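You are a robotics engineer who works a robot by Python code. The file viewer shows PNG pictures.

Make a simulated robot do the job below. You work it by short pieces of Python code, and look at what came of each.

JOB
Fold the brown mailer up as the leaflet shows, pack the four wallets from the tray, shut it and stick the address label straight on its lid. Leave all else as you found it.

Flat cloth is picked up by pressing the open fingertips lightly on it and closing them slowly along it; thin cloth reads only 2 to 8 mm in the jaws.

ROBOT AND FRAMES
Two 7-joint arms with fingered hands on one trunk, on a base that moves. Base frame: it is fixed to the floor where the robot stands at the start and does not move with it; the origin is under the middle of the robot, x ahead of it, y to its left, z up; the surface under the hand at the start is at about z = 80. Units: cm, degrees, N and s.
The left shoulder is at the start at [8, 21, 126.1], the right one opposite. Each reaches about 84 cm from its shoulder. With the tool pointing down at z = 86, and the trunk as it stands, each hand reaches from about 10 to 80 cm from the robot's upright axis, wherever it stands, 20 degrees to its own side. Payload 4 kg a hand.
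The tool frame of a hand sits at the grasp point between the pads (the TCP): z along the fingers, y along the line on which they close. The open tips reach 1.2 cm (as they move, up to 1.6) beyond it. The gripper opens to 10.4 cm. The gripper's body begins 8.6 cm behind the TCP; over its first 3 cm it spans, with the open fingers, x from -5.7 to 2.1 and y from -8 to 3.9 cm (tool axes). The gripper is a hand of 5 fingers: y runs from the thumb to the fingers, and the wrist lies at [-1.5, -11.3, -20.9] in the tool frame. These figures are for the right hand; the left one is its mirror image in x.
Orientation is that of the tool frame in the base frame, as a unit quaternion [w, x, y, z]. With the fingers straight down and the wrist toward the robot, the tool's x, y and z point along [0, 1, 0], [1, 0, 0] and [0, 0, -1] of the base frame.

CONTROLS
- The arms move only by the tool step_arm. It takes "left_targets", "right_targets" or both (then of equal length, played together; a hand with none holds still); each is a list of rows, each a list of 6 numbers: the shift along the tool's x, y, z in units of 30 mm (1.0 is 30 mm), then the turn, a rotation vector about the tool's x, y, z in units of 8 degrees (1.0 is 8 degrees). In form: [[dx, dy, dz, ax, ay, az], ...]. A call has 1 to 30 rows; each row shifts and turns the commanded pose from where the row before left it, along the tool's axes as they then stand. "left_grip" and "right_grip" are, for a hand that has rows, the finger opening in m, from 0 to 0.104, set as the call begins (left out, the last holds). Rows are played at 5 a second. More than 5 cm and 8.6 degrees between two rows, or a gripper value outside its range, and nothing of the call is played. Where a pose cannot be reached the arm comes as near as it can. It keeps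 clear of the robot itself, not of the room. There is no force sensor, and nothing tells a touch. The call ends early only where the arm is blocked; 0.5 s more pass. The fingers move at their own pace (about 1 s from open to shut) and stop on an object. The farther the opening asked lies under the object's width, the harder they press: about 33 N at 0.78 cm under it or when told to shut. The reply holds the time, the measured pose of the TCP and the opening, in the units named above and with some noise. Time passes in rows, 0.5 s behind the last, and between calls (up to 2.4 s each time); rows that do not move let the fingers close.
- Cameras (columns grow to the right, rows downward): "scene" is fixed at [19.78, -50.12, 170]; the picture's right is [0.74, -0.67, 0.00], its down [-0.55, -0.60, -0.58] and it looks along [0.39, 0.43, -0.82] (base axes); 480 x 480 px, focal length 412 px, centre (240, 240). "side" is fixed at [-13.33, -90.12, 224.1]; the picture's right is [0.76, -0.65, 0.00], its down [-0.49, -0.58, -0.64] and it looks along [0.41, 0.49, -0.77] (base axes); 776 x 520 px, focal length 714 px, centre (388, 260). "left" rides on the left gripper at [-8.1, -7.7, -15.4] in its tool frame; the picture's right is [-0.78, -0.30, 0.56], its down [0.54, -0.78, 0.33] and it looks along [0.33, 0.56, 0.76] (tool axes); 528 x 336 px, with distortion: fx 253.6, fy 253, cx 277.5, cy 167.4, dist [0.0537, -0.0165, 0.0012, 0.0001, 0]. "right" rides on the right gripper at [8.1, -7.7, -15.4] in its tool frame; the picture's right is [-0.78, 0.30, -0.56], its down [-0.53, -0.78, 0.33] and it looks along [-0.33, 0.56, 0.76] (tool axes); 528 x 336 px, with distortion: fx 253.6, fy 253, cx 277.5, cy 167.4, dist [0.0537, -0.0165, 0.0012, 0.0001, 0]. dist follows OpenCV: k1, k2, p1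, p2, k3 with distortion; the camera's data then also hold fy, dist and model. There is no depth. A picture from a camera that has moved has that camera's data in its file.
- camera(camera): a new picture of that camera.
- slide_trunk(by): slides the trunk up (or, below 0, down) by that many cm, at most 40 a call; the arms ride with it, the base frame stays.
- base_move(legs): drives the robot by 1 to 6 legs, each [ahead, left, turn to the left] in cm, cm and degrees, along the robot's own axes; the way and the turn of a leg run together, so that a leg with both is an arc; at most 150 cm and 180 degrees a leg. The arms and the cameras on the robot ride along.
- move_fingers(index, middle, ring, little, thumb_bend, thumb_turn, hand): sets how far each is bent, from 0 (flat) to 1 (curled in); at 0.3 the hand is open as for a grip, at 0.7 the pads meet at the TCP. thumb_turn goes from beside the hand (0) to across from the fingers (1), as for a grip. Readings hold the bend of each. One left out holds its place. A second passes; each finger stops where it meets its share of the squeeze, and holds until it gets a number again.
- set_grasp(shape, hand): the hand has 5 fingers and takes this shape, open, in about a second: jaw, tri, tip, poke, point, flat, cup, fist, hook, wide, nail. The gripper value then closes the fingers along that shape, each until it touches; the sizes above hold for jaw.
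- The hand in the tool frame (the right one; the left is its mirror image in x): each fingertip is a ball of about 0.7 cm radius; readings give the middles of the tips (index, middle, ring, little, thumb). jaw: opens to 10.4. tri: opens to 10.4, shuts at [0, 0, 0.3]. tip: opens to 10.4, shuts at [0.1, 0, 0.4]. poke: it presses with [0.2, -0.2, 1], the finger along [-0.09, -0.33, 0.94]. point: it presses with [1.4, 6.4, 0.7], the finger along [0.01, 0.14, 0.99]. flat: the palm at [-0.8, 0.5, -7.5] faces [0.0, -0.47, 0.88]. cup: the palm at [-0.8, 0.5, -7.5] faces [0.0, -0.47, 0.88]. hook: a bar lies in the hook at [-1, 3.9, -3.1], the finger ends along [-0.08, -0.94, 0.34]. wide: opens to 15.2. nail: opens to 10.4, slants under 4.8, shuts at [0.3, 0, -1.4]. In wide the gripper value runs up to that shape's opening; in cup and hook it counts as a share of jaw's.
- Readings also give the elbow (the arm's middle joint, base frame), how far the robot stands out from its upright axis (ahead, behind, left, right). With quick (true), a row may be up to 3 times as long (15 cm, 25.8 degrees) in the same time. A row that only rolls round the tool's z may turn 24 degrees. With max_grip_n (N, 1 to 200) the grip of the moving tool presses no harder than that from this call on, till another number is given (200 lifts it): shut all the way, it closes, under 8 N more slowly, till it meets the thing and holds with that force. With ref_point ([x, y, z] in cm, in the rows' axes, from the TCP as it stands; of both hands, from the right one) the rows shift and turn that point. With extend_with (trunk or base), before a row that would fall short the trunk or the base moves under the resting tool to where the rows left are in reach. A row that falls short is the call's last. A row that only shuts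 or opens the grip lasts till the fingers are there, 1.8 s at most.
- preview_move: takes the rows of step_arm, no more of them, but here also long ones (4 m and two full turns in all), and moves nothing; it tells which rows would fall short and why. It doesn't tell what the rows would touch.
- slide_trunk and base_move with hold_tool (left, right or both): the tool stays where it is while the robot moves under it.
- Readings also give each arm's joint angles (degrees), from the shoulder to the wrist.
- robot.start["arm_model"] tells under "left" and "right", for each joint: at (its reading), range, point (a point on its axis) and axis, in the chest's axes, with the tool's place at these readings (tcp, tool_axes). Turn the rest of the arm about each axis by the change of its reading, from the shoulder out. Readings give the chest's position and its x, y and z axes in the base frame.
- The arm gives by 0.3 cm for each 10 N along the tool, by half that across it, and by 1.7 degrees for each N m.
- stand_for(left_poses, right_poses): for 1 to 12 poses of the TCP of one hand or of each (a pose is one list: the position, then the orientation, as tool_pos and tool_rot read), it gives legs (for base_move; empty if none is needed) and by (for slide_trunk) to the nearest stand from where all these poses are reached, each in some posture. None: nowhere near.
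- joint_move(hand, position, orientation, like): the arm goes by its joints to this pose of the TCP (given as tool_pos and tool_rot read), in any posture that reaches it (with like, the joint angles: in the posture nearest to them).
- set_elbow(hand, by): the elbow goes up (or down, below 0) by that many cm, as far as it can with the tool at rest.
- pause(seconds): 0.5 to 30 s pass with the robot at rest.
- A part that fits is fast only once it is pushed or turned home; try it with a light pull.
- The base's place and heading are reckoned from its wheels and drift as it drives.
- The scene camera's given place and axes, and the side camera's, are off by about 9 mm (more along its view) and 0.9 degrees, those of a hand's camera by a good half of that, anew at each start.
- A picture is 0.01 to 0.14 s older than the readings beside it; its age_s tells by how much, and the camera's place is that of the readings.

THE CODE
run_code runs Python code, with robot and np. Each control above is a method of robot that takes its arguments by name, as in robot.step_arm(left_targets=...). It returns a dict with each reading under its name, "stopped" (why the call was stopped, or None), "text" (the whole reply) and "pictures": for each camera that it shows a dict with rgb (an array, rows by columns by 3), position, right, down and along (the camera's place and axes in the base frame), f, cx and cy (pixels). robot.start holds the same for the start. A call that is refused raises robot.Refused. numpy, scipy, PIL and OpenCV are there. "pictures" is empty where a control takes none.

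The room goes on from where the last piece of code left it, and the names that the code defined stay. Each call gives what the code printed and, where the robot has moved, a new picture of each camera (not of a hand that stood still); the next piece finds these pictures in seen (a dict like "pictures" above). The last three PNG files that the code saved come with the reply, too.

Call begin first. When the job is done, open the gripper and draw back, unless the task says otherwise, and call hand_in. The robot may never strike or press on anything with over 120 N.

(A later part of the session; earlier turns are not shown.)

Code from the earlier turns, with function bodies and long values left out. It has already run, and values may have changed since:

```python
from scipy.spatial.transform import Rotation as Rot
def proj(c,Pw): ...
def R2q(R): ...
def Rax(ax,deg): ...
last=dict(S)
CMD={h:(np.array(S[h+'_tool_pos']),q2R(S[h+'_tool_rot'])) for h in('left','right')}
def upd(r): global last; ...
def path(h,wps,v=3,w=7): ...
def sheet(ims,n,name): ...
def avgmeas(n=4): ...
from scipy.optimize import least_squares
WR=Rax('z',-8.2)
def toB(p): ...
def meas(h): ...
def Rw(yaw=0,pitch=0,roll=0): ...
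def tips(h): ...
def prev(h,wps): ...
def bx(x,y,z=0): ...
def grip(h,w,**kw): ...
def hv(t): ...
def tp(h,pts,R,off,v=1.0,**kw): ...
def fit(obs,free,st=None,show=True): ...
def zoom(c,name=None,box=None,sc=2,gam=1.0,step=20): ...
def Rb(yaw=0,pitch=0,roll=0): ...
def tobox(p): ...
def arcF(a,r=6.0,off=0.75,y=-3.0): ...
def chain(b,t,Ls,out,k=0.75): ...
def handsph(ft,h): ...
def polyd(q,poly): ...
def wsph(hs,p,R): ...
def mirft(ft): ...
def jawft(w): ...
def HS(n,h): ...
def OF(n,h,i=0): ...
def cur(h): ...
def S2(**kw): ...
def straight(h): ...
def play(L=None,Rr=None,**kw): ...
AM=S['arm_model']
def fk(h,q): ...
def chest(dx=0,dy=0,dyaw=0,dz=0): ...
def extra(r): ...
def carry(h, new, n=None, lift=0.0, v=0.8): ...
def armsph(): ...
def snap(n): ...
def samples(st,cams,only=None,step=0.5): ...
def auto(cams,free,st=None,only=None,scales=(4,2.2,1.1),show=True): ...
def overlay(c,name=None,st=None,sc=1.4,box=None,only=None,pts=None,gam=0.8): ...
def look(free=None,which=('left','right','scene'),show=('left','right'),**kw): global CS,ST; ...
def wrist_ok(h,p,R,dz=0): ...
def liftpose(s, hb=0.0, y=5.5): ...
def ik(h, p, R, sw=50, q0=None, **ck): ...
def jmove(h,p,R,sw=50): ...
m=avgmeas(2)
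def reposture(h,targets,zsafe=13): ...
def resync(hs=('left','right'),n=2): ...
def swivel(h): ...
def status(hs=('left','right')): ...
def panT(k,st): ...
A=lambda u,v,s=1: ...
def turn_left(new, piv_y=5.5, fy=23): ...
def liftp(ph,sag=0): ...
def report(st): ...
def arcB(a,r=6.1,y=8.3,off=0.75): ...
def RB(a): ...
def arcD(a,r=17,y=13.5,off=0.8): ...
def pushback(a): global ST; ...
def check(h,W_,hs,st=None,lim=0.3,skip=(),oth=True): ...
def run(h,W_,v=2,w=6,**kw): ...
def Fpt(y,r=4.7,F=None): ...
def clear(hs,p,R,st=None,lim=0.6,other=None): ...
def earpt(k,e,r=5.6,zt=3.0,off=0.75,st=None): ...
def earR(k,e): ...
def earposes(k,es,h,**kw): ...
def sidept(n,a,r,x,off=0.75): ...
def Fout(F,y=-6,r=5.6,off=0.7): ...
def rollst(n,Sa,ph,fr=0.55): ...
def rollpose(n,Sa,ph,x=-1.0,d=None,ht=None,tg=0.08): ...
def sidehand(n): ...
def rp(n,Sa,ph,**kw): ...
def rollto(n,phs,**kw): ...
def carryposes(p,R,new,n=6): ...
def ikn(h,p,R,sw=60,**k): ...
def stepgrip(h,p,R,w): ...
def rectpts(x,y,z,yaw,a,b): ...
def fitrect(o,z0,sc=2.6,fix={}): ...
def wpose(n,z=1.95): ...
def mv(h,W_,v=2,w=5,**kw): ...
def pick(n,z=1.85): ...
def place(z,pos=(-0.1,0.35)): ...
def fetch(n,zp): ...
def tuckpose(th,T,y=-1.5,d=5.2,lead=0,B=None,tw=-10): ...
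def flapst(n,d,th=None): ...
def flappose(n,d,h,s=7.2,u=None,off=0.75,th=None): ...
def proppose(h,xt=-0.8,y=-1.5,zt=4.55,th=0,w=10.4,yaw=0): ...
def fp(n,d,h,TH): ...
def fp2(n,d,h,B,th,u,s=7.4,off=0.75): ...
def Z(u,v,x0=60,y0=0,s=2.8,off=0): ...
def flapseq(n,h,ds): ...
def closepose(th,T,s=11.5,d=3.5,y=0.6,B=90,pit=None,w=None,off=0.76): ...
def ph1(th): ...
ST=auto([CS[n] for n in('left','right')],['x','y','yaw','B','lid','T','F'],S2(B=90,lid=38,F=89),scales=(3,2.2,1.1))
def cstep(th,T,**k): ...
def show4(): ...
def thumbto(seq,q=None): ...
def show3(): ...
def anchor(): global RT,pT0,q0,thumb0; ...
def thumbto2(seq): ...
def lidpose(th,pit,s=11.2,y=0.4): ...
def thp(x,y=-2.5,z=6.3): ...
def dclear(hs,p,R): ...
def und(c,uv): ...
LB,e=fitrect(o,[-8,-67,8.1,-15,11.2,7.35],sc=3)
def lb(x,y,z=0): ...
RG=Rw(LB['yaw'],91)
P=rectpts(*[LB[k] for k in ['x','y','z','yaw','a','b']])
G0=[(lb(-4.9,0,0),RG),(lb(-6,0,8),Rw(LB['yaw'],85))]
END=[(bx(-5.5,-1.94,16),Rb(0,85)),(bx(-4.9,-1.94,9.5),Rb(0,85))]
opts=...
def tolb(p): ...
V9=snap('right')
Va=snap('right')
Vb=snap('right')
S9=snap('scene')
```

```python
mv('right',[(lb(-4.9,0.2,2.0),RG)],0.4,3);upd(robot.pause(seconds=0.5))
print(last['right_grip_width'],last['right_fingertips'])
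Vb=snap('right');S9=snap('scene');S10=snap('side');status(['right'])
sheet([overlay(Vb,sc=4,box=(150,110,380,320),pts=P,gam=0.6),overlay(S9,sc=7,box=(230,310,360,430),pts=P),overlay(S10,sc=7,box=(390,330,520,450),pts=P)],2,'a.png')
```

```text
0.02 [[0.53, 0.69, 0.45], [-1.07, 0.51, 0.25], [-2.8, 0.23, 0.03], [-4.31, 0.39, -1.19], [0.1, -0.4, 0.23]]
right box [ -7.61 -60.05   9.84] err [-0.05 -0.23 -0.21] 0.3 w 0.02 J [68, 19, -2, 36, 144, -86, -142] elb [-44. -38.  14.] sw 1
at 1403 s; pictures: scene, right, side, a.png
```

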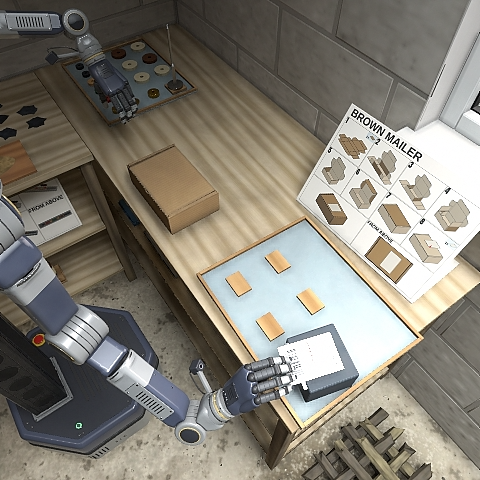

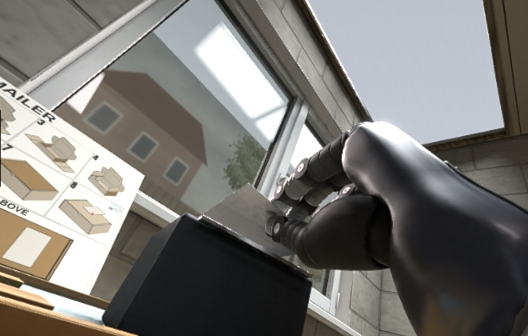

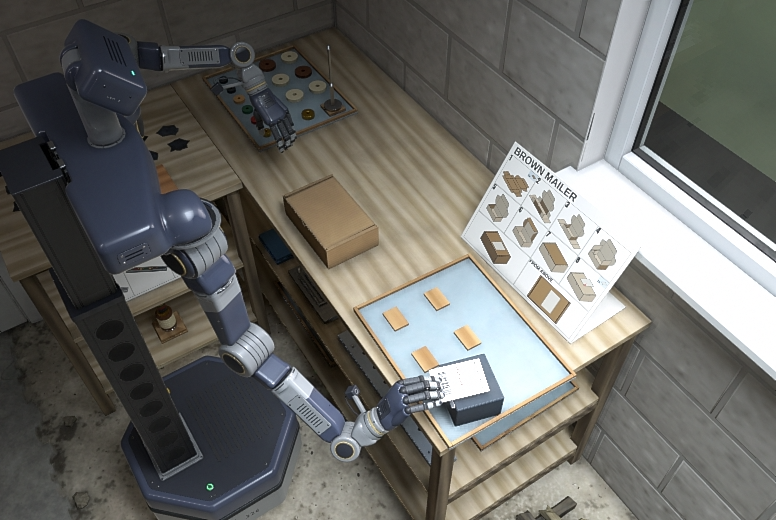

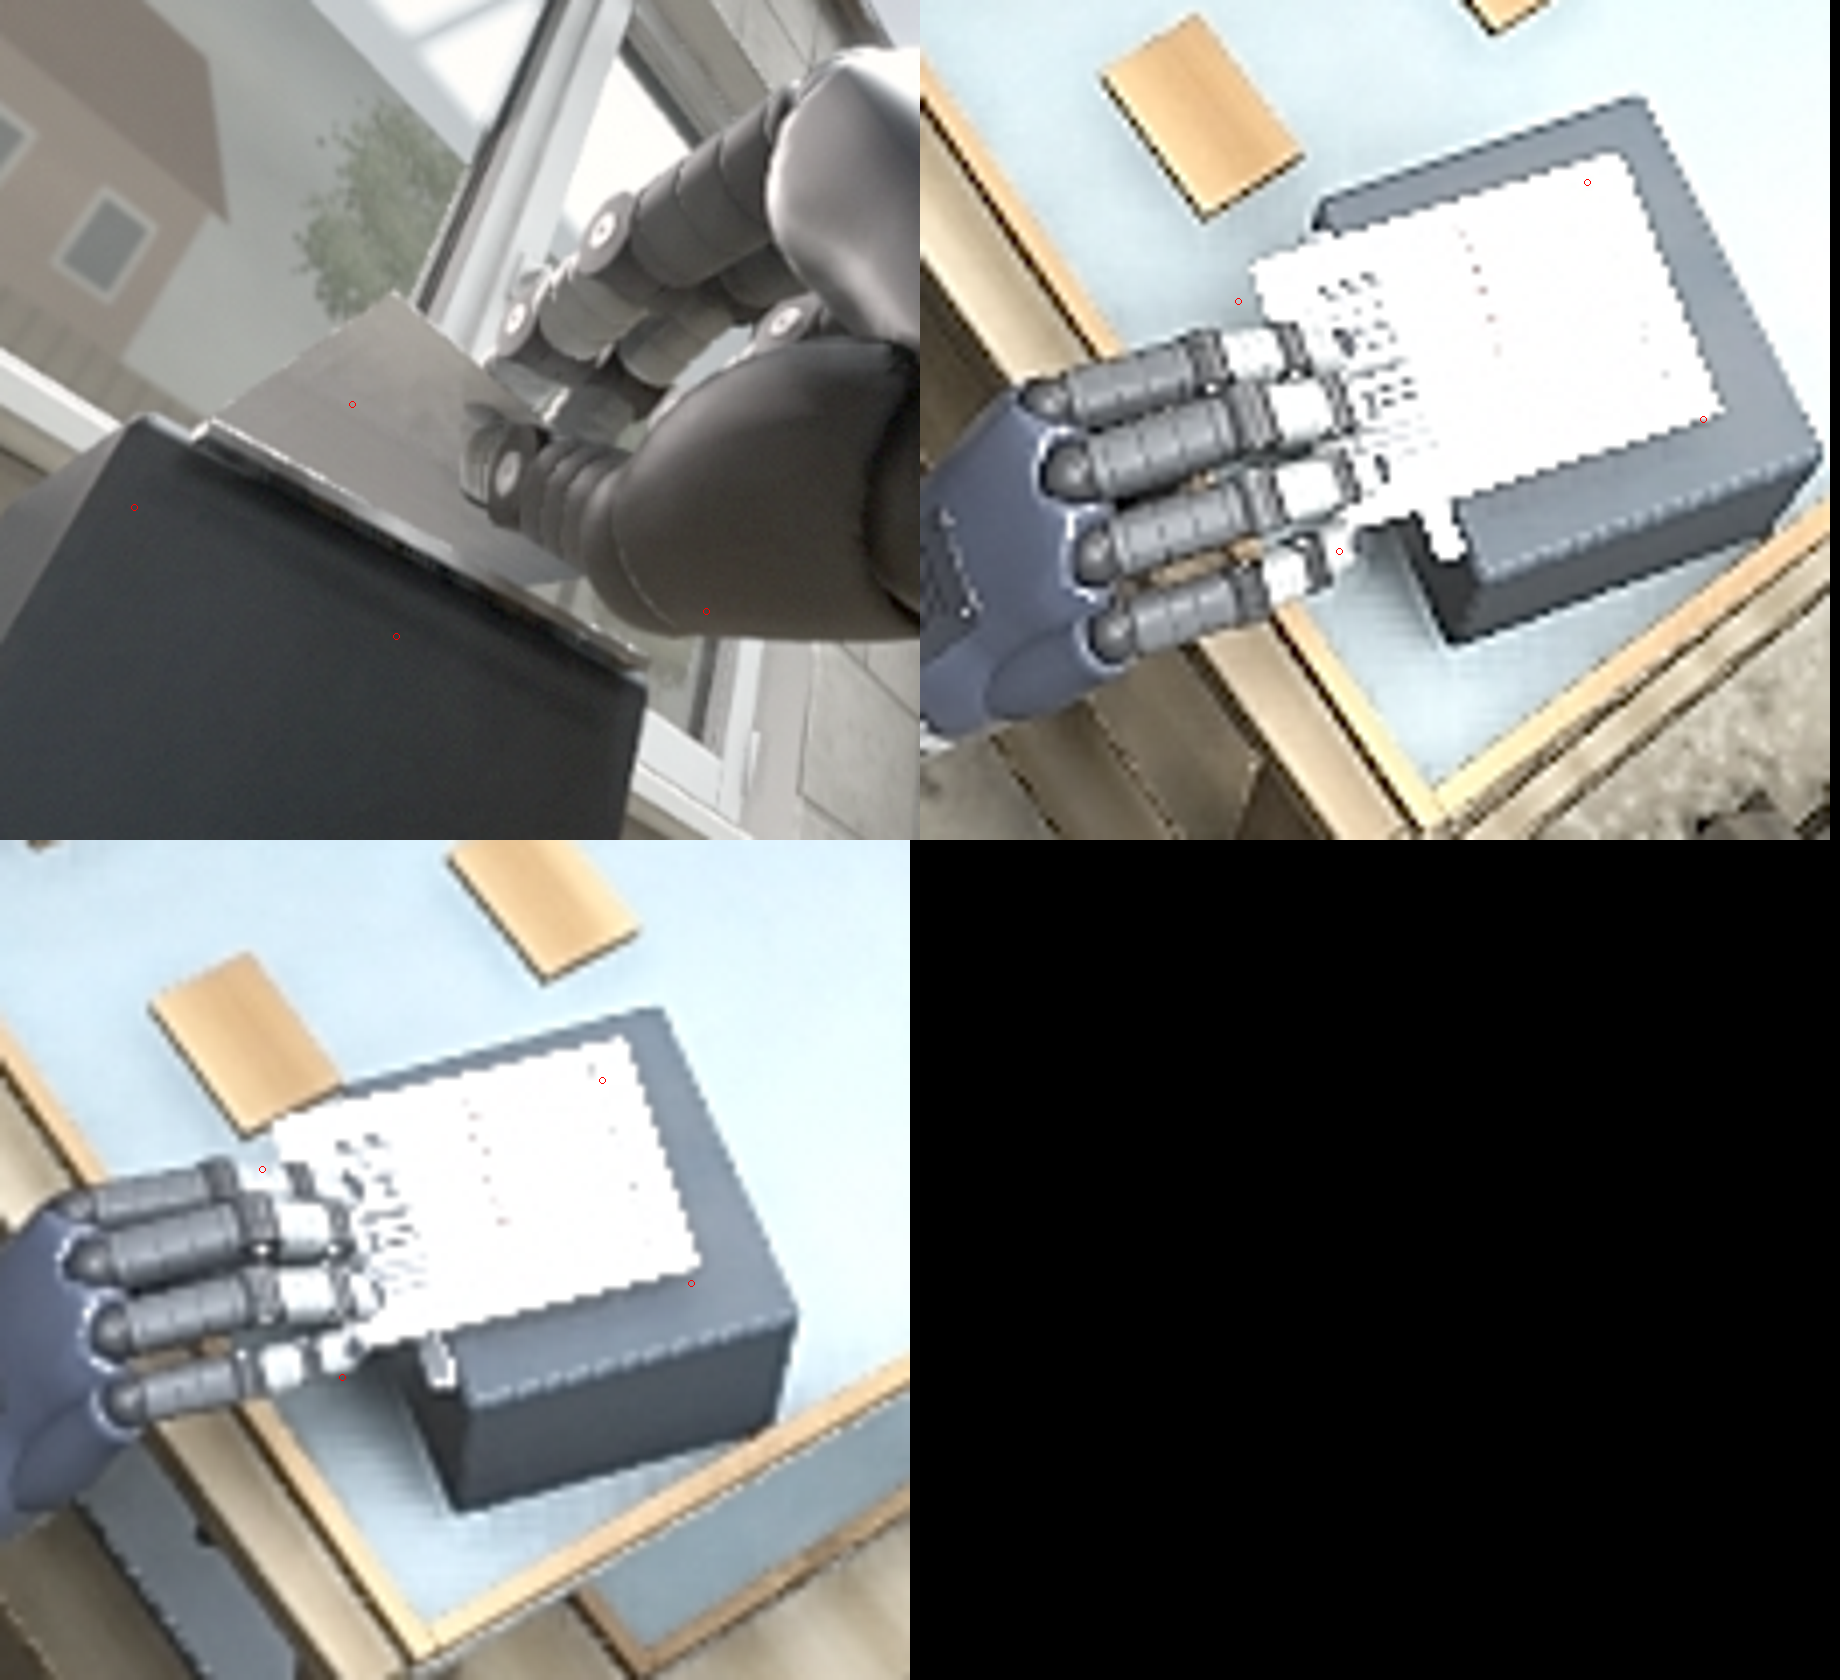

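```python
mv('right',[(lb(-5.5,0.2,9),RG)],0.8,3);upd(robot.pause(seconds=0.5))
print(last['right_grip_width'],last['right_fingertips'])
Vb=snap('right');S9=snap('scene');S10=snap('side');status(['right']);HP=meas('right')
sheet([zoom(Vb,sc=4,box=(150,110,380,320),gam=0.6),zoom(S9,sc=7,box=(230,300,360,420)),zoom(S10,sc=7,box=(390,310,520,430))],2,'a.png')
```

```text
0.02 [[0.64, 0.64, 0.35], [-1.07, 0.51, 0.25], [-2.8, 0.23, 0.03], [-4.31, 0.39, -1.19], [-0.04, -0.49, 0.34]]
right box [ -8.01 -59.72  16.99] err [ 0.13 -0.07 -0.06] 0.5 w 0.02 J [68, 11, -1, 60, 141, -74, -131] elb [-46. -35.  13.] sw 0
at 1406 s; pictures: scene, right, side, a.png
```

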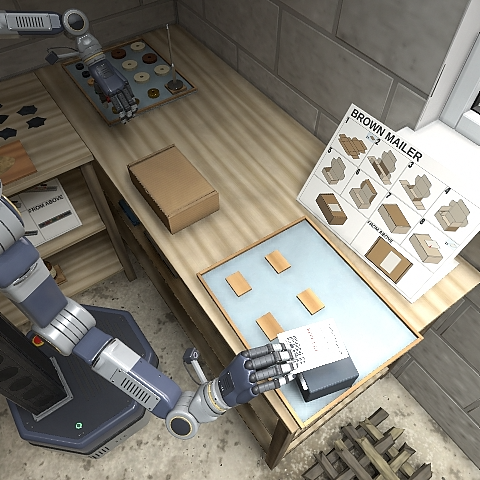

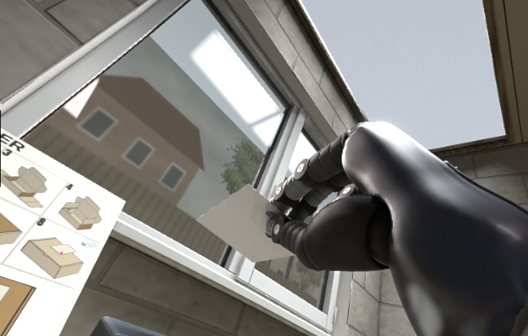

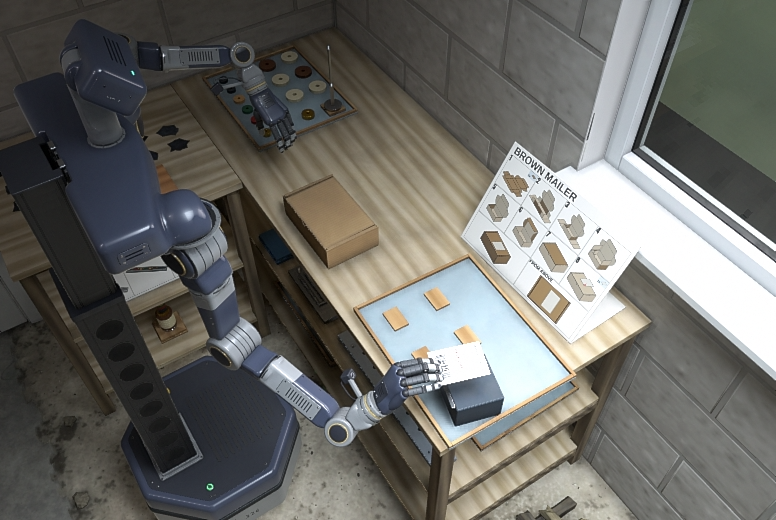

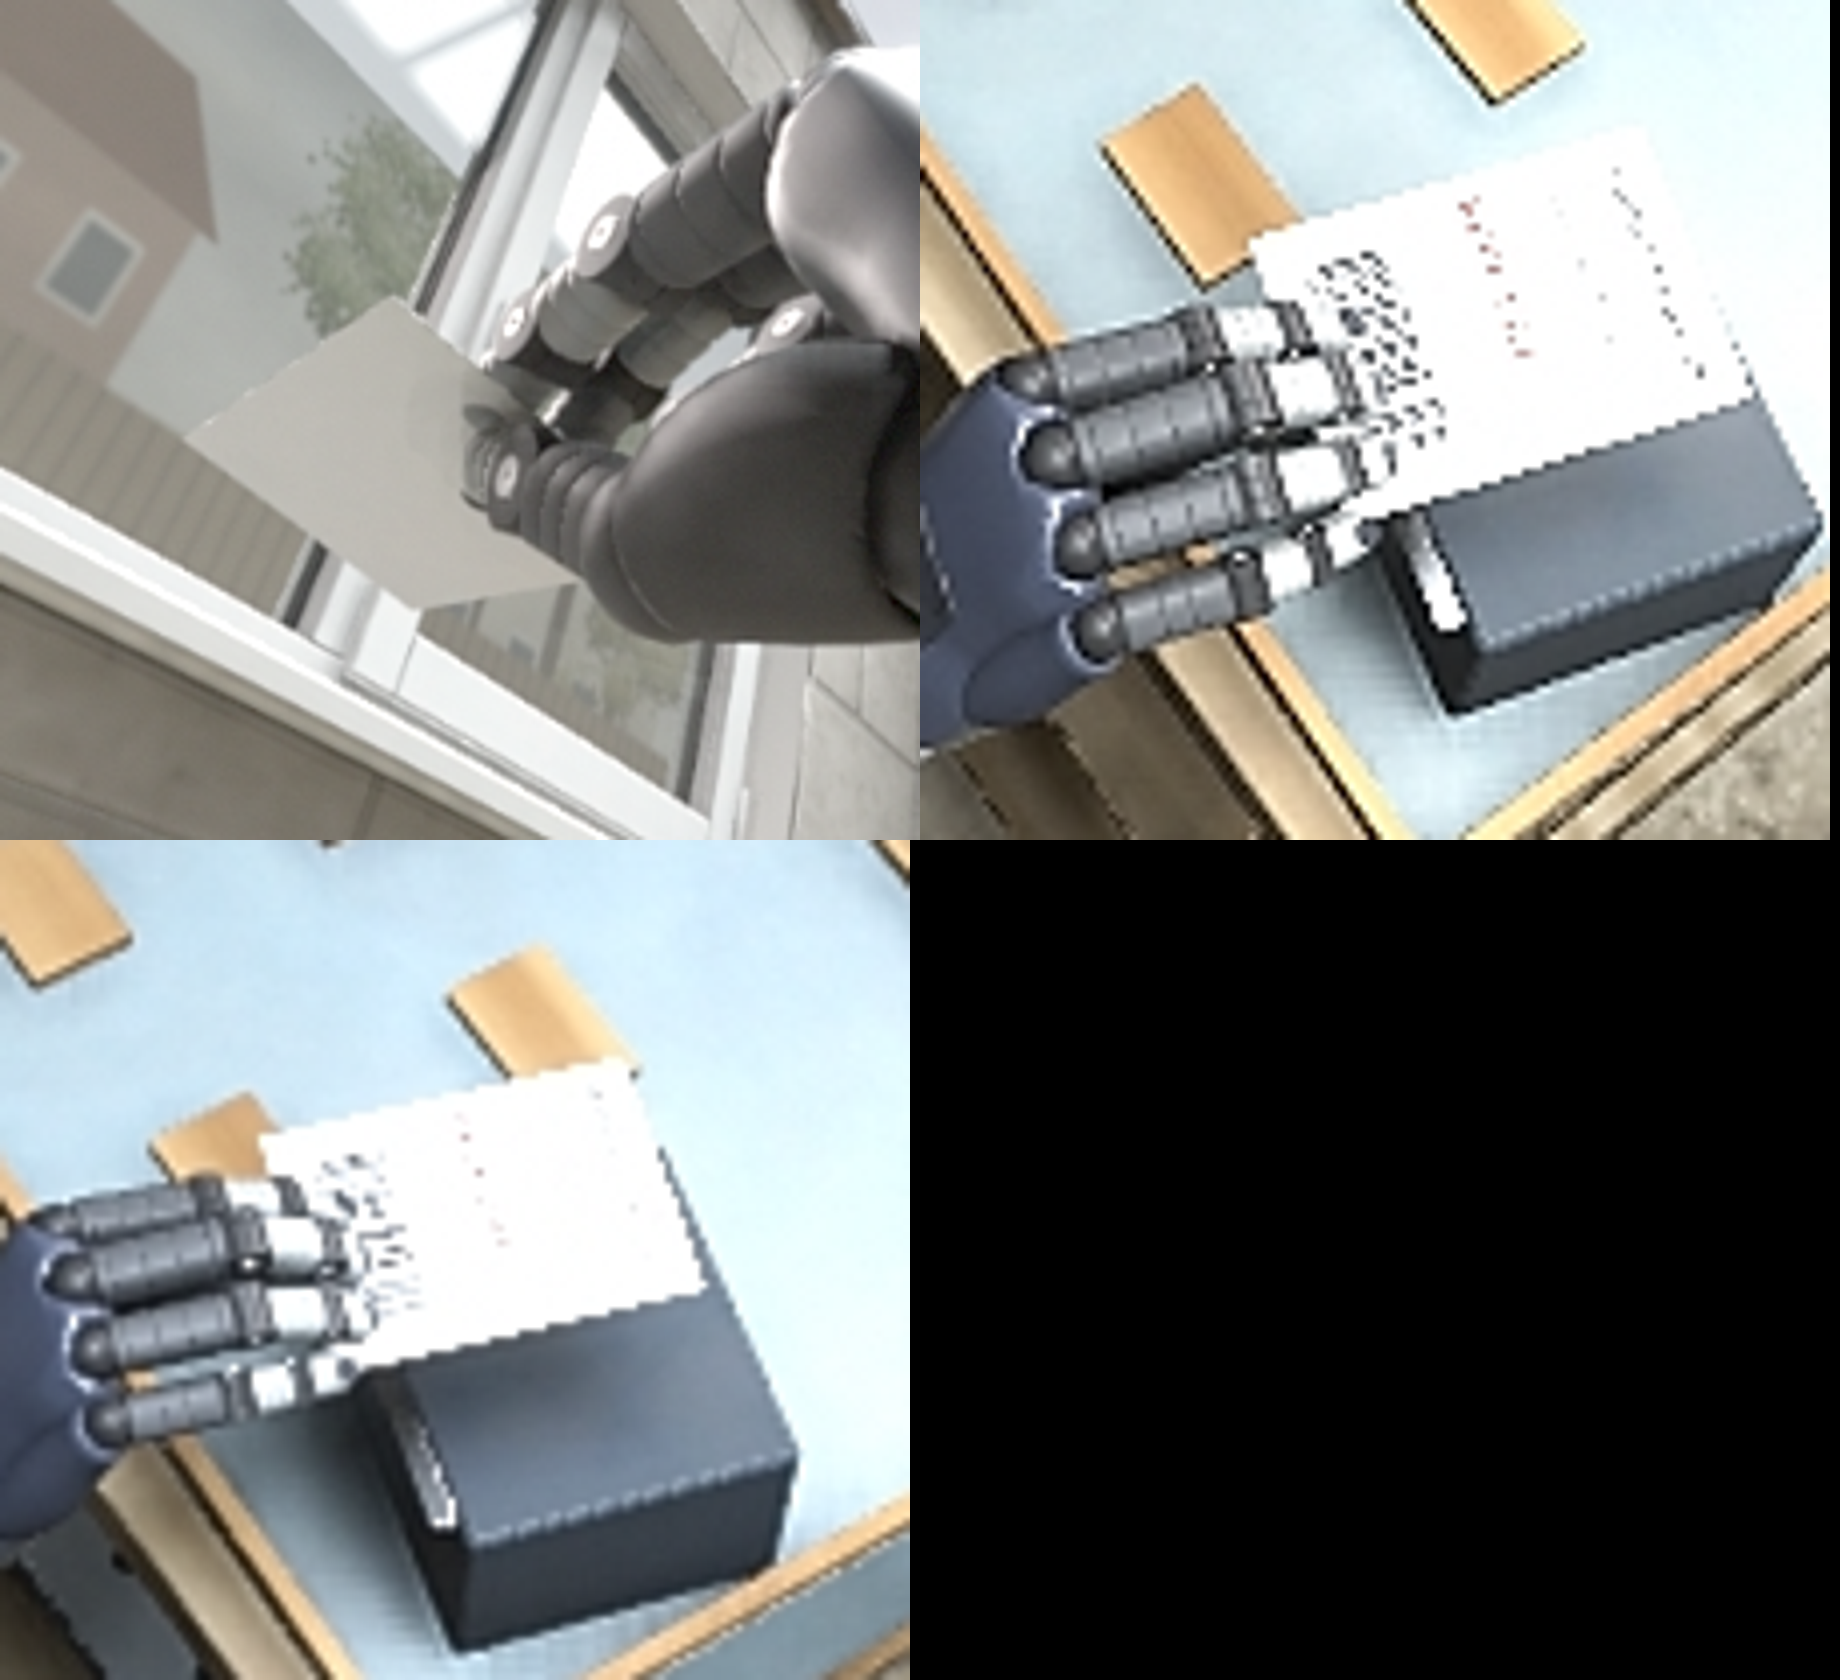

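```python
LA,LBw=11.3,7.55
LC=np.array([[LA/2,LBw/2,0],[LA/2,-LBw/2,0],[-LA/2,-LBw/2,0],[-LA/2,LBw/2,0]])
def lR(a): return Rax('z',a[0])@Rax('y',a[1])@Rax('x',a[2])   # yaw, tilt (far end down), roll (left side up)
def lpts(v): return LC@lR(v[3:]).T+v[:3]
def lfit(obs,v0,extra_=None):
    def f(v):
        P=lpts(v);r=[(proj(c,P[i])[0]-np.array(uv))*w for c,i,uv,w in obs]
        if extra_: r.append(extra_(v))
        return np.concatenate(r)
    so=least_squares(f,v0);return so.x,so.fun
def px(o,sc,u,v): return (o[0]+u/sc,o[1]+v/sc)
obs=[(Vb,3,px((150,110),4,391,295),1),(Vb,0,px((150,110),4,186,437),1),(Vb,1,px((150,110),4,416,609),1),
(S9,3,px((230,300),7,330,240),1),(S9,0,px((230,300),7,720,125),1),(S9,1,px((230,300),7,837,400),1),
(S10,3,px((390,310),7,258,296),1),(S10,0,px((390,310),7,625,215),1),(S10,1,px((390,310),7,707,450),1)]
v,r=lfit(obs,np.r_[lb(-0.7,0,8.5),-15,3,8]);print(v.round(2),r.round(1))
def inhand(v,HP): return HP[1].T@(v[:3]-HP[0]),HP[1].T@lR(v[3:])
LH=inhand(v,HP);print(LH[0].round(2),LH[1].round(3));print(((lpts(v)-HP[0])@HP[1]).round(2))
v1,r=lfit(obs[:3],v);print(v1.round(2),((lpts(v1)-HP[0])@HP[1]).round(2))
```

```text
[ -8.37 -67.07  16.74 -17.42   0.26   9.57] [-0.3 -0.4  0.  -0.4 -0.7 -0.7  0.5  0.5  0.   0.7 -1.1  0.   1.3  1.   0.1  1.3 -0.3  0.4]
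[-0.08 -0.31  4.98] [[-0.027  0.986 -0.165]
 [-0.017  0.164  0.986]
 [ 0.999  0.03   0.013]]
[[ 3.49  0.21 10.74]
 [-3.96 -1.03 10.52]
 [-3.65 -0.84 -0.78]
 [ 3.8   0.4  -0.55]]
[ -8.62 -66.95  16.61 -17.55   0.05   9.43] [[ 3.52  0.09 10.48]
 [-3.93 -1.13 10.24]
 [-3.6  -0.98 -1.06]
 [ 3.85  0.24 -0.82]]
at 1406 s; pictures: none, as the robot has not moved
```

```python
ZL=7.5
def lpose(tilt,dz=0,dx=0,dy=0,dyaw=0,roll=0):
    R=lR([ST['yaw']+dyaw,tilt,roll]);far=bx(LA/2+dx,-1.94+dy,ZL+dz)
    return far-R[:,0]*LA/2,R
def handfor(c,R):
    Rh=R@LH[1].T;return c-Rh@LH[0],Rh
hsP=cur('right')[0]
for t in (10,12,14,16,18):
    p,R=handfor(*lpose(t,0.05));print(t,tobox(p).round(2),clear(hsP,p,R,ST,1.5))
HOV=handfor(*lpose(14,5));FIN=handfor(*lpose(14,0));BK=(FIN[0]+[-4,0,0],FIN[1])
opts={'a':[((-14,-45,24),Rw(-8,45)),(bx(-8,-2,24),Rb(0,35))],
'b':[((-14,-45,24),Rw(-8,45)),((-14,-30,24),Rw(0,40)),((-14,-28,20),Rw(0,80))],
'c':[((-14,-45,22),Rw(-8,55)),((-12,-30,22),Rw(0,55)),(bx(-6,-2,20),Rb(0,55))],
'd':[((-12,-45,26),Rw(-8,50)),((-10,-32,26),Rw(0,45)),((-10,-30,26),Rw(0,85))],
'e':[((-12,-45,30),Rw(-8,60)),((-10,-32,32),Rw(0,60)),(bx(-6,-2,32),Rb(0,75))]}
for k,v_ in opts.items(): print(k,prev('right',v_+[HOV,FIN,BK])[:260])
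```

```text
10 [-4.78 -1.96  9.63] ['F:th2 0.6', 'lid:th2 0.9', 'T:th2 0.9']
12 [-4.71 -1.96  9.99] ['F:th2 1.0', 'lid:th2 1.3', 'T:th2 1.3']
14 [-4.61 -1.96 10.35] []
16 [-4.51 -1.96 10.71] []
18 [-4.39 -1.96 11.06] []
a every row is in reach
b every row is in reach
c every row is in reach
d every row is in reach
e right hand would fall short: row 3, 4, 5, 6 (row 3: the arm would meet the robot's body; short by 9.5 cm and 6.0 degrees; another posture of the arm reaches the last pose; with extend_with the robot looks for a place from which the rows are in reach)
at 1406 s; pictures: scene, side
```

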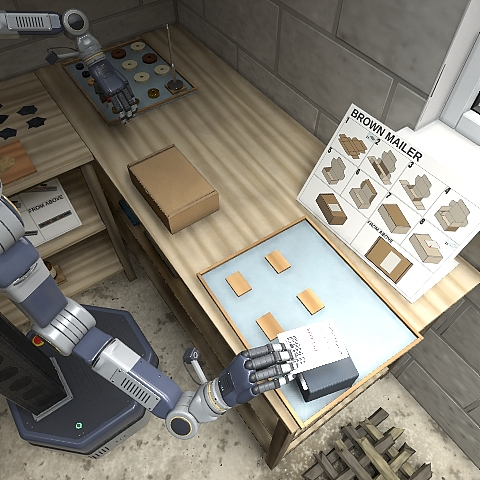

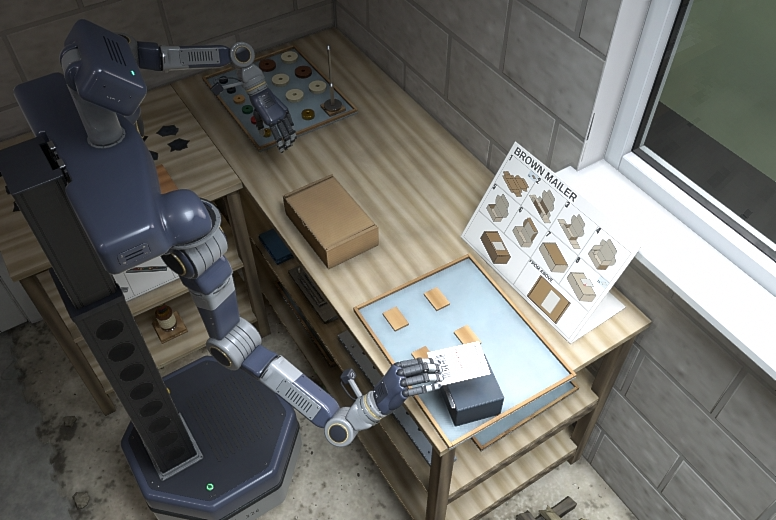

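```python
Wc=opts['c']
print(check('right',Wc+[HOV],hsP))
def lminz(W_): return min(((LC@(R@LH[1]).T+p+R@LH[0])[:,2].min()) for p,R in path('right',W_,2,5))
print(lminz(Wc+[HOV]))
mv('right',Wc[:2],1.5,3.5);status(['right']);print(last['right_fingertips'])
print(prev('right',Wc[2:]+[HOV,FIN,BK]))
```

```text
0
12.499999999999996
right box [ -6.35 -24.35  21.83] err [-0.01 -0.23 -0.17] 0.5 w 0.02 J [74, -49, -33, 130, 71, -48, -96] elb [-56.  -9.  25.] sw -51
[[0.64, 0.64, 0.35], [-1.02, 0.47, 0.23], [-2.8, 0.23, 0.03], [-4.31, 0.39, -1.19], [-0.04, -0.49, 0.34]]
right hand would fall short: row 1, 2, 3, 4 (row 1: the arm would meet the robot's body; short by 15.6 cm and 1.0 degrees; another posture of the arm reaches the last pose; with extend_with the robot looks for a place from which the rows are in reach)
at 1411 s; pictures: scene, right, side
```

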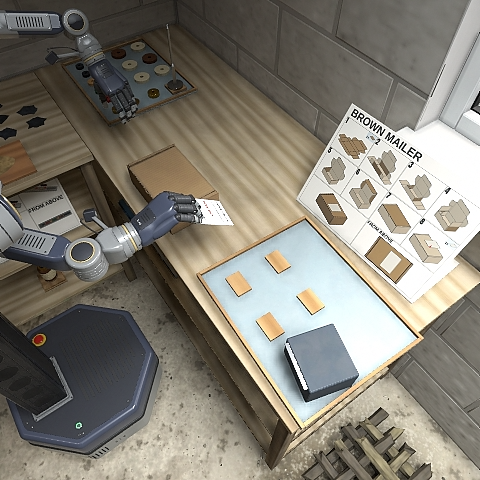

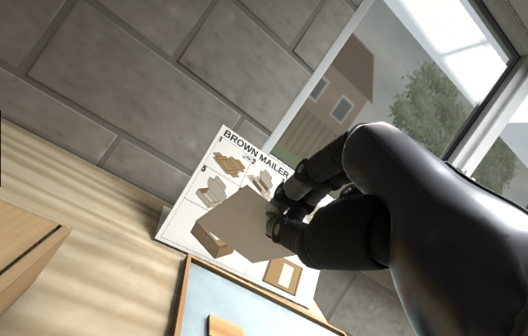

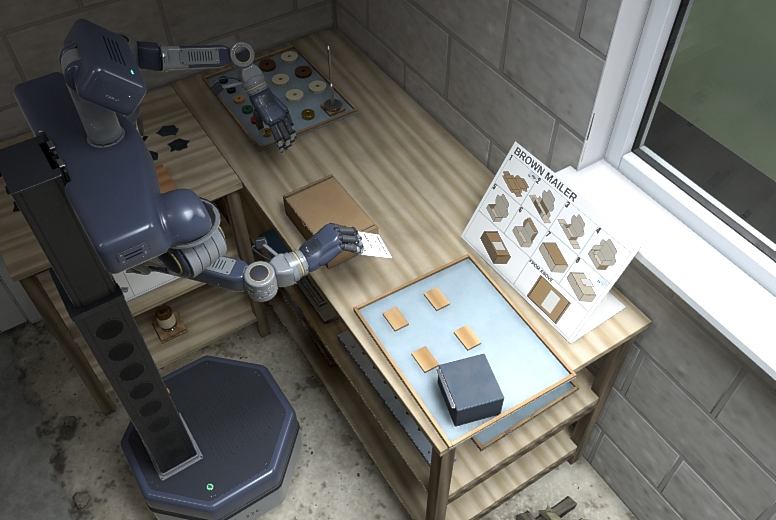

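```python
r=upd(robot.set_elbow(hand='right',by=-12));print(extra(r),r['stopped']);status(['right'])
for k,W_ in dict(c=Wc[2:],b=[((-12,-28,22),Rw(0,40)),((-12,-28,20),Rw(0,80))],g=[((-2,-28,22),Rw(0,50)),(bx(0,-2,22),Rb(0,55))],h=[((-2,-28,24),Rw(0,40)),((-2,-24,24),Rw(0,80))],i=[]).items():
    print(k,prev('right',W_+[HOV,FIN,BK])[:200])
```

```text
['right hand out of reach, approached as far as the arm can: row 1'] None
right box [ -6.21 -24.32  21.84] err [ 0.13 -0.2  -0.16] 0.6 w 0.02 J [74, -49, -33, 130, 71, -48, -96] elb [-56.  -9.  25.] sw -51
c right hand would fall short: row 1, 2, 3, 4 (row 1: the arm would meet the robot's body; short by 15.6 cm and 1.0 degrees; another posture of the arm reaches the last pose; with extend_with the robot 
b right hand would fall short: row 4, 5 (row 4: joint 2, 7 at its end (1 is at the shoulder); short by 0.9 cm and 1.0 degrees; another posture of the arm reaches the last pose; with extend_with the robo
g right hand would fall short: row 2, 3, 4, 5 (row 2: the arm would meet the robot's body; short by 9.0 cm and 2.0 degrees; another posture of the arm reaches the last pose; with extend_with the robot l
h right hand would fall short: row 4 (row 4: joint 2, 7 at its end (1 is at the shoulder); short by 1.0 cm and 1.0 degrees; another posture of the arm reaches the last pose; with extend_with the robot l
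i right hand would fall short: row 2, 3 (row 2: joint 1, 2, 7 at its end (1 is at the shoulder); short by 1.0 cm and 2.0 degrees; another posture of the arm reaches the last pose; with extend_with the r
at 1412 s; pictures: scene, side
```

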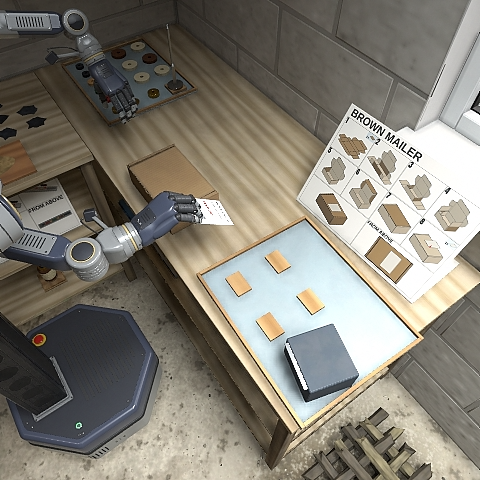

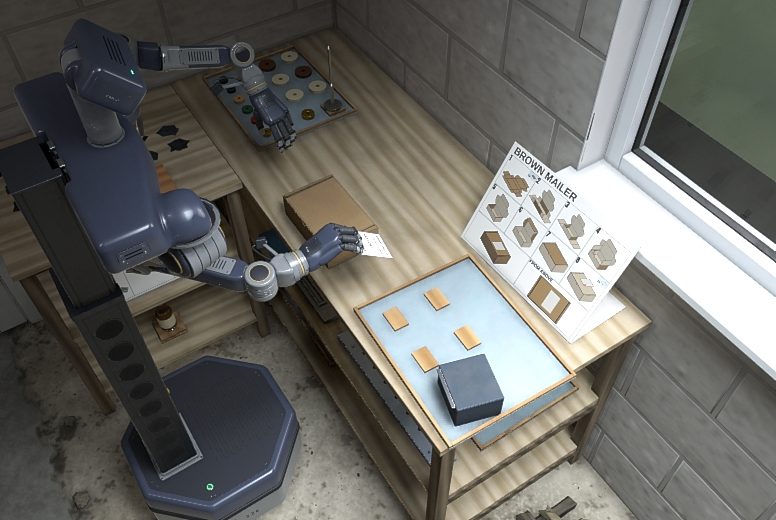

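```python
def iks(p,R,sw):
    out=[]
    for q0 in ([0,20,-60,80,60,70,-60],[20,20,-60,80,-110,-70,120],[-30,10,-20,80,60,70,-60],[30,25,-60,100,0,-20,0]):
        a=ik('right',p,R,sw,q0=q0);q=a[0].round().astype(int).tolist()
        if a[1]<0.05 and q not in [o[0] for o in out]: out.append((q,a[2].tolist()))
    return out
for nm,(p,R) in dict(FIN=FIN,HOV=HOV,mid=(np.array([-8,-28,26.]),Rw(0,62))).items():
    for sw in (0,15,30,45): print(nm,sw,iks(p,R,sw))
```

```text
FIN 0 [([-52, -6, -1, 74, 47, 63, -58], [-50.0, -35.0, 14.0]), ([-52, -6, -1, 74, -133, -63, 122], [-50.0, -35.0, 14.0])]
FIN 15 [([-105, -8, 43, 74, 58, 68, -62], [-47.0, -37.0, 14.0]), ([-105, -8, 43, 74, -122, -68, 118], [-47.0, -37.0, 14.0])]
FIN 30 [([-105, -8, 43, 74, 58, 68, -62], [-47.0, -37.0, 14.0]), ([-105, -8, 43, 74, -122, -68, 118], [-47.0, -37.0, 14.0])]
FIN 45 [([-105, -9, 43, 74, 58, 68, -62], [-47.0, -37.0, 14.0]), ([-105, -9, 43, 74, -122, -68, 118], [-47.0, -37.0, 14.0])]
HOV 0 [([-52, -8, -1, 86, 52, 57, -66], [-51.0, -36.0, 14.0]), ([-52, -8, -1, 86, -128, -57, 114], [-51.0, -36.0, 14.0])]
HOV 15 [([-105, -12, 42, 86, 64, 65, -72], [-46.0, -39.0, 14.0]), ([-105, -12, 42, 86, -116, -65, 108], [-46.0, -39.0, 14.0])]
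HOV 30 [([-105, -12, 42, 86, 64, 65, -72], [-46.0, -39.0, 14.0]), ([-105, -12, 42, 86, -116, -65, 108], [-46.0, -39.0, 14.0])]
HOV 45 [([-105, -12, 42, 86, 64, 65, -72], [-46.0, -39.0, 14.0]), ([-105, -12, 42, 86, -116, -65, 108], [-46.0, -39.0, 14.0])]
mid 0 [([-6, -22, 0, 127, -48, -9, 47], [-60.0, -33.0, 16.0]), ([-6, -22, 0, 127, 132, 9, -133], [-60.0, -33.0, 16.0])]
mid 15 [([-39, -25, 24, 127, -68, -21, 74], [-58.0, -40.0, 17.0]), ([-39, -25, 24, 127, 112, 21, -106], [-58.0, -40.0, 17.0])]
mid 30 [([-63, -32, 39, 127, -71, -33, 85], [-56.0, -46.0, 19.0]), ([-63, -32, 39, 127, 109, 33, -95], [-56.0, -46.0, 19.0])]
mid 45 [([-80, -41, 46, 127, -70, -46, 92], [-52.0, -52.0, 21.0]), ([-80, -41, 46, 127, 110, 46, -88], [-52.0, -52.0, 21.0])]
at 1412 s; pictures: none, as the robot has not moved
```

```python
def simj(q1,n=21):
    q0=np.array(last['right_joint angles']);pc,Rc=chest();zs=[];cl=[];ps=[]
    for s in np.linspace(0,1,n):
        a,B,pts,_=fk('right',q0+(q1-q0)*s);p=pc+Rc@a;R=Rc@B;ps.append(p)
        zs.append((LC@(R@LH[1]).T+p+R@LH[0])[:,2].min());cl+=clear(hsP,p,R,ST,3,other=cur('left'))
    return round(min(zs),1),cl[:3],np.round(ps[::4]).tolist()
def ik2(p,R,j2,q0):
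    pc,Rc=chest();pt=Rc.T@(np.array(p)-pc);Rt=Rc.T@R;lo,hi=np.array(AM['right']['range']).T
    def f(q):
        a,B,pts,_=fk('right',q);return np.concatenate([a-pt,20*Rot.from_matrix(B.T@Rt).as_rotvec(),[0.01*(q[1]-j2)]])
    so=least_squares(f,q0,bounds=(lo+2,hi-2));return so.x,round(float(np.linalg.norm(so.fun[:6])),2),np.round(pc+Rc@fk('right',so.x)[2][3])
for p,R in ((FIN),(HOV[0]+[0,0,6],HOV[1]),(np.array([-6,-24,24.]),HOV[1])):
    for j2 in (10,20,30):
        q,e,el=ik2(p,R,j2,[10,j2,-85,90,85,80,-80]);print(np.round(p),q.round(),e,el,simj(q))
```

```text
[-11.  -8.  10.] [  66.   10. -131.   74.   61.   70.  -64.] 0.0 [-46. -38.  14.] (np.float64(7.5), ['F:th2 1.5', 'lid:th2 1.7', 'T:th2 1.7'], [[-12.0, -30.0, 22.0], [-5.0, -27.0, 23.0], [-1.0, -20.0, 23.0], [-0.0, -13.0, 21.0], [-4.0, -8.0, 16.0], [-11.0, -8.0, 10.0]])
[-11.  -8.  10.] [  39.   20. -120.   74.   78.   81.  -68.] 0.0 [-39. -40.  15.] (np.float64(7.3), ['F:th2 2.3', 'lid:th3 2.3', 'T:th2 2.6'], [[-12.0, -30.0, 22.0], [-5.0, -26.0, 23.0], [-2.0, -18.0, 22.0], [-3.0, -10.0, 19.0], [-7.0, -6.0, 14.0], [-11.0, -8.0, 10.0]])
[-11.  -8.  10.] [  24.   30. -123.   74.   94.   93.  -69.] 0.0 [-33. -39.  18.] (np.float64(5.9), ['lid:th3 2.8', 'F:th2 2.3', 'lid:th3 2.0'], [[-12.0, -30.0, 22.0], [-5.0, -25.0, 24.0], [-2.0, -15.0, 23.0], [-5.0, -7.0, 19.0], [-9.0, -4.0, 12.0], [-11.0, -8.0, 10.0]])
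[-11.  -8.  21.] [  85.   11. -145.   98.   67.   57.  -82.] 0.0 [-48. -39.  14.] (np.float64(15.0), [], [[-12.0, -30.0, 22.0], [-5.0, -29.0, 28.0], [-2.0, -24.0, 33.0], [-1.0, -17.0, 33.0], [-4.0, -11.0, 29.0], [-11.0, -8.0, 21.0]])
[-11.  -8.  21.] [  52.   20. -124.   98.   80.   69.  -86.] 0.0 [-41. -41.  15.] (np.float64(15.0), [], [[-12.0, -30.0, 22.0], [-6.0, -28.0, 27.0], [-3.0, -22.0, 31.0], [-3.0, -15.0, 31.0], [-6.0, -9.0, 27.0], [-11.0, -8.0, 21.0]])
[-11.  -8.  21.] [  37.   30. -120.   98.   90.   80.  -87.] 0.0 [-35. -42.  18.] (np.float64(15.0), [], [[-12.0, -30.0, 22.0], [-6.0, -28.0, 28.0], [-3.0, -21.0, 31.0], [-4.0, -13.0, 31.0], [-7.0, -8.0, 27.0], [-11.0, -8.0, 21.0]])
[ -6. -24.  24.] [ -8. -18.  -0. 110.   2.  22. -12.] 0.01 [-58. -33.  15.] (np.float64(2.9), [], [[-12.0, -30.0, 22.0], [-13.0, -31.0, 14.0], [-13.0, -33.0, 11.0], [-11.0, -34.0, 13.0], [-7.0, -31.0, 18.0], [-6.0, -24.0, 24.0]])
[ -6. -24.  24.] [ -8. -18.  -0. 110.   2.  22. -12.] 0.01 [-58. -33.  15.] (np.float64(2.9), [], [[-12.0, -30.0, 22.0], [-13.0, -31.0, 14.0], [-13.0, -33.0, 11.0], [-11.0, -34.0, 13.0], [-7.0, -31.0, 18.0], [-6.0, -24.0, 24.0]])
[ -6. -24.  24.] [ 105.   30. -138.  110.   65.   38.  -60.] 0.0 [-52. -47.  18.] (np.float64(15.0), [], [[-12.0, -30.0, 22.0], [-6.0, -33.0, 30.0], [-3.0, -31.0, 36.0], [-1.0, -28.0, 37.0], [-2.0, -24.0, 33.0], [-6.0, -24.0, 24.0]])
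at 1412 s; pictures: none, as the robot has not moved
```

```python
p,R=HOV[0]+[0,0,6],HOV[1]
r=upd(robot.joint_move(hand='right',position=toB(p).tolist(),orientation=R2q(WR@R),like=[45,25,-121,98,85,75,-87]));print(extra(r),r['stopped'])
upd(robot.pause(seconds=0.5))
m=avgmeas(3);CMD['right']=m['right'];status(['right']);print(last['right_fingertips'])
print(prev('right',[HOV,FIN,BK]))
```

```text
Traceback (most recent call last):
  File "code221", line 2, in <module>
    r=upd(robot.joint_move(hand='right',position=toB(p).tolist(),orientation=R2q(WR@R),like=[45,25,-121,98,85,75,-87]));print(extra(r),r['stopped'])
          ~~~~~~~~~~~~~~~~^^^^^^^^^^^^^^^^^^^^^^^^^^^^^^^^^^^^^^^^^^^^^^^^^^^^^^^^^^^^^^^^^^^^^^^^^^^^^^^^^^^^^^^^^^^^
Refused: it found no way there; nothing moved
at 1412 s; pictures: scene, side
```

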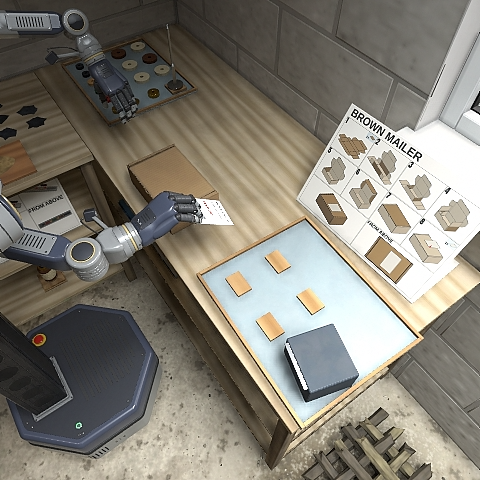

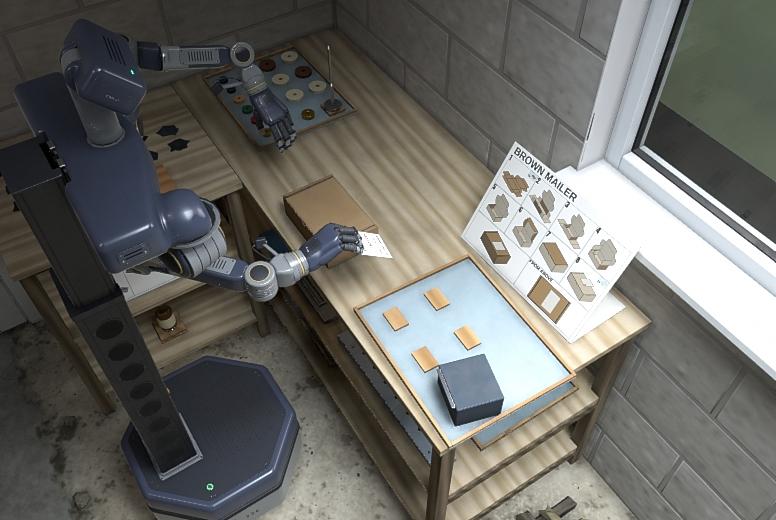

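```python
W_=[((-4,-42,25),Rw(-3,45)),((6,-44,25),Rw(0,35))]
print(check('right',W_,hsP),lminz(W_))
mv('right',W_,1.5,3.5);status(['right']);print(last['right_fingertips'])
```

```text
0 15.323400446633151
right box [ 11.61 -38.5   24.85] err [ 0.15 -0.11 -0.15] 0.2 w 0.02 J [64, 39, -53, 100, 32, -48, 3] elb [-40. -48.  19.] sw 31
[[0.64, 0.64, 0.35], [-1.02, 0.47, 0.23], [-2.8, 0.23, 0.03], [-4.31, 0.39, -1.19], [0.07, -0.53, 0.3]]
at 1416 s; pictures: scene, right, side
```

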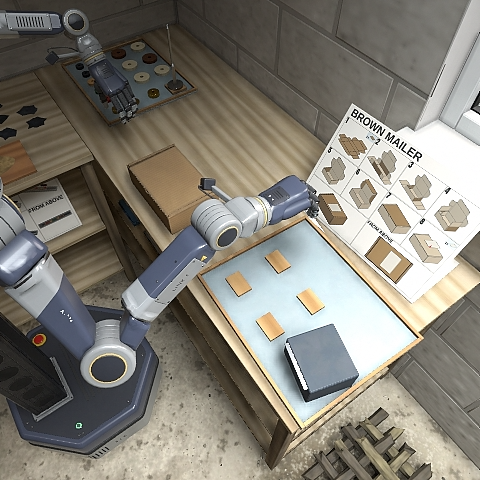

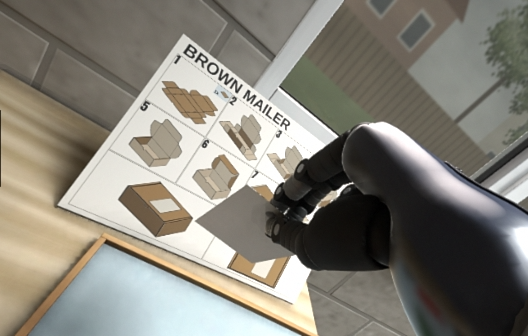

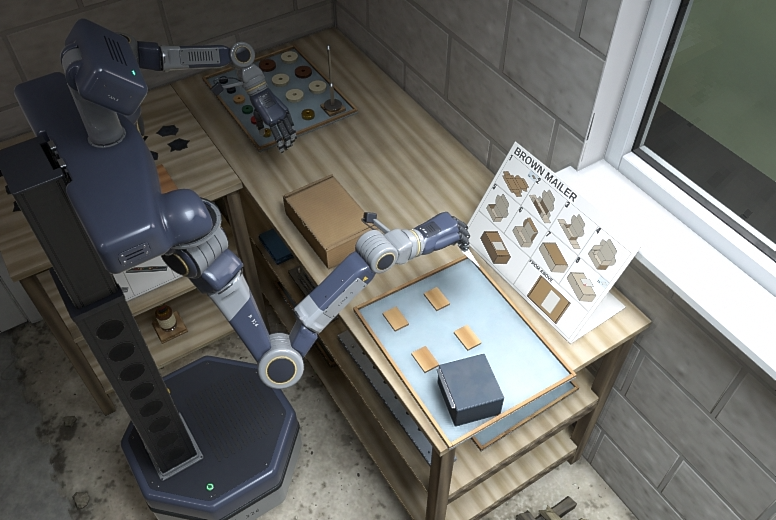

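```python
def prevf(h,W_,v=3,w=7):
    ps=path(h,W_,v,w)
    while len(ps)>30: v*=1.1;w*=1.1;ps=path(h,W_,v,w)
    return len(ps),prev(h,ps)[:220]
H2=(HOV[0]+[3,0,7],HOV[1])
cand={'a':[((6,-12,25),Rw(0,40)),H2],'b':[((4,-25,25),Rw(0,50)),((2,-20,24),HOV[1]),H2],'c':[H2],'d':[((4,-30,25),Rw(0,55)),((4,-28,25),Rw(0,78)),H2]}
for k,W_ in cand.items(): print(k,prevf('right',W_+[HOV,FIN,BK]))
for j2 in (20,30):
    q,e,el=ik2(*H2,j2,[10,j2,-85,90,85,80,-80]);print(q.round(),e,el,simj(q))
```

```text
a (24, 'every row is in reach')
b (25, 'every row is in reach')
c (20, 'every row is in reach')
d (24, 'every row is in reach')
[  45.   20. -112.   96.   82.   64.  -86.] 0.0 [-40. -40.  15.] (np.float64(15.8), [], [[6.0, -44.0, 25.0], [8.0, -30.0, 26.0], [5.0, -19.0, 27.0], [2.0, -12.0, 28.0], [-3.0, -8.0, 27.0], [-8.0, -8.0, 22.0]])
[  35.   30. -113.   96.   91.   75.  -86.] 0.0 [-35. -42.  18.] (np.float64(15.8), [], [[6.0, -44.0, 25.0], [8.0, -28.0, 27.0], [5.0, -16.0, 30.0], [1.0, -9.0, 31.0], [-3.0, -7.0, 29.0], [-8.0, -8.0, 22.0]])
at 1416 s; pictures: scene, side
```

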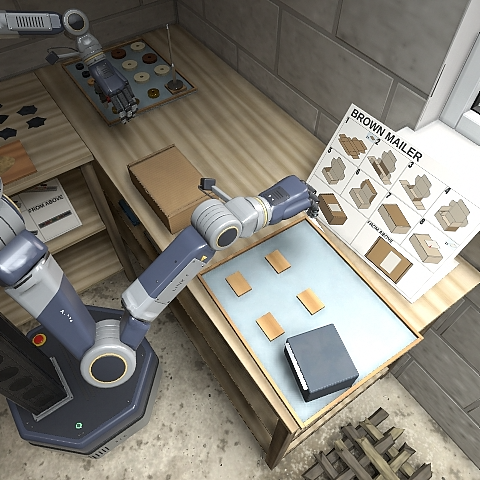

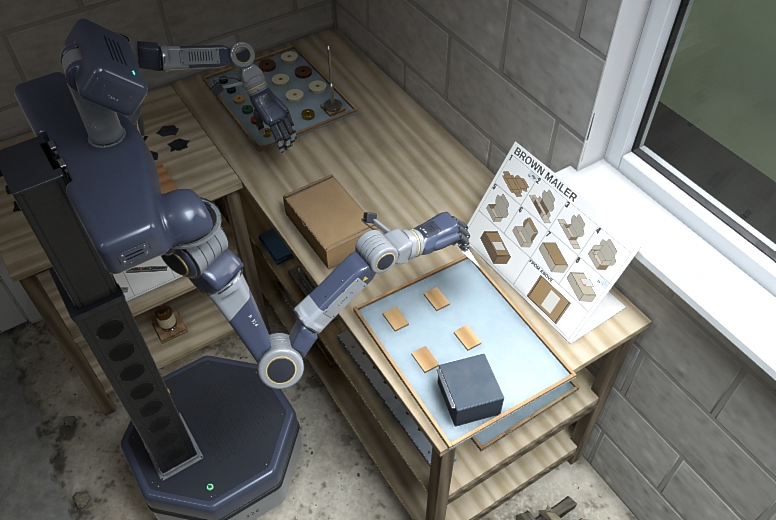

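```python
print(check('right',[H2],hsP),lminz([H2]))
mv('right',[H2],1.8,4);status(['right']);print(last['right_fingertips'])
print(prevf('right',[HOV,FIN,BK],1,3))
```

```text
0 15.878645868768519
right box [-1.57 -2.17 22.07] err [ 0.04 -0.17 -0.23] 0.6 w 0.02 J [43, -25, -65, 98, 4, 30, -39] elb [-59. -24.  16.] sw -35
[[0.64, 0.64, 0.35], [-1.11, 0.46, 0.17], [-2.8, 0.23, 0.03], [-4.31, 0.39, -1.19], [0.07, -0.53, 0.3]]
(17, 'every row is in reach')
at 1421 s; pictures: scene, right, side
```

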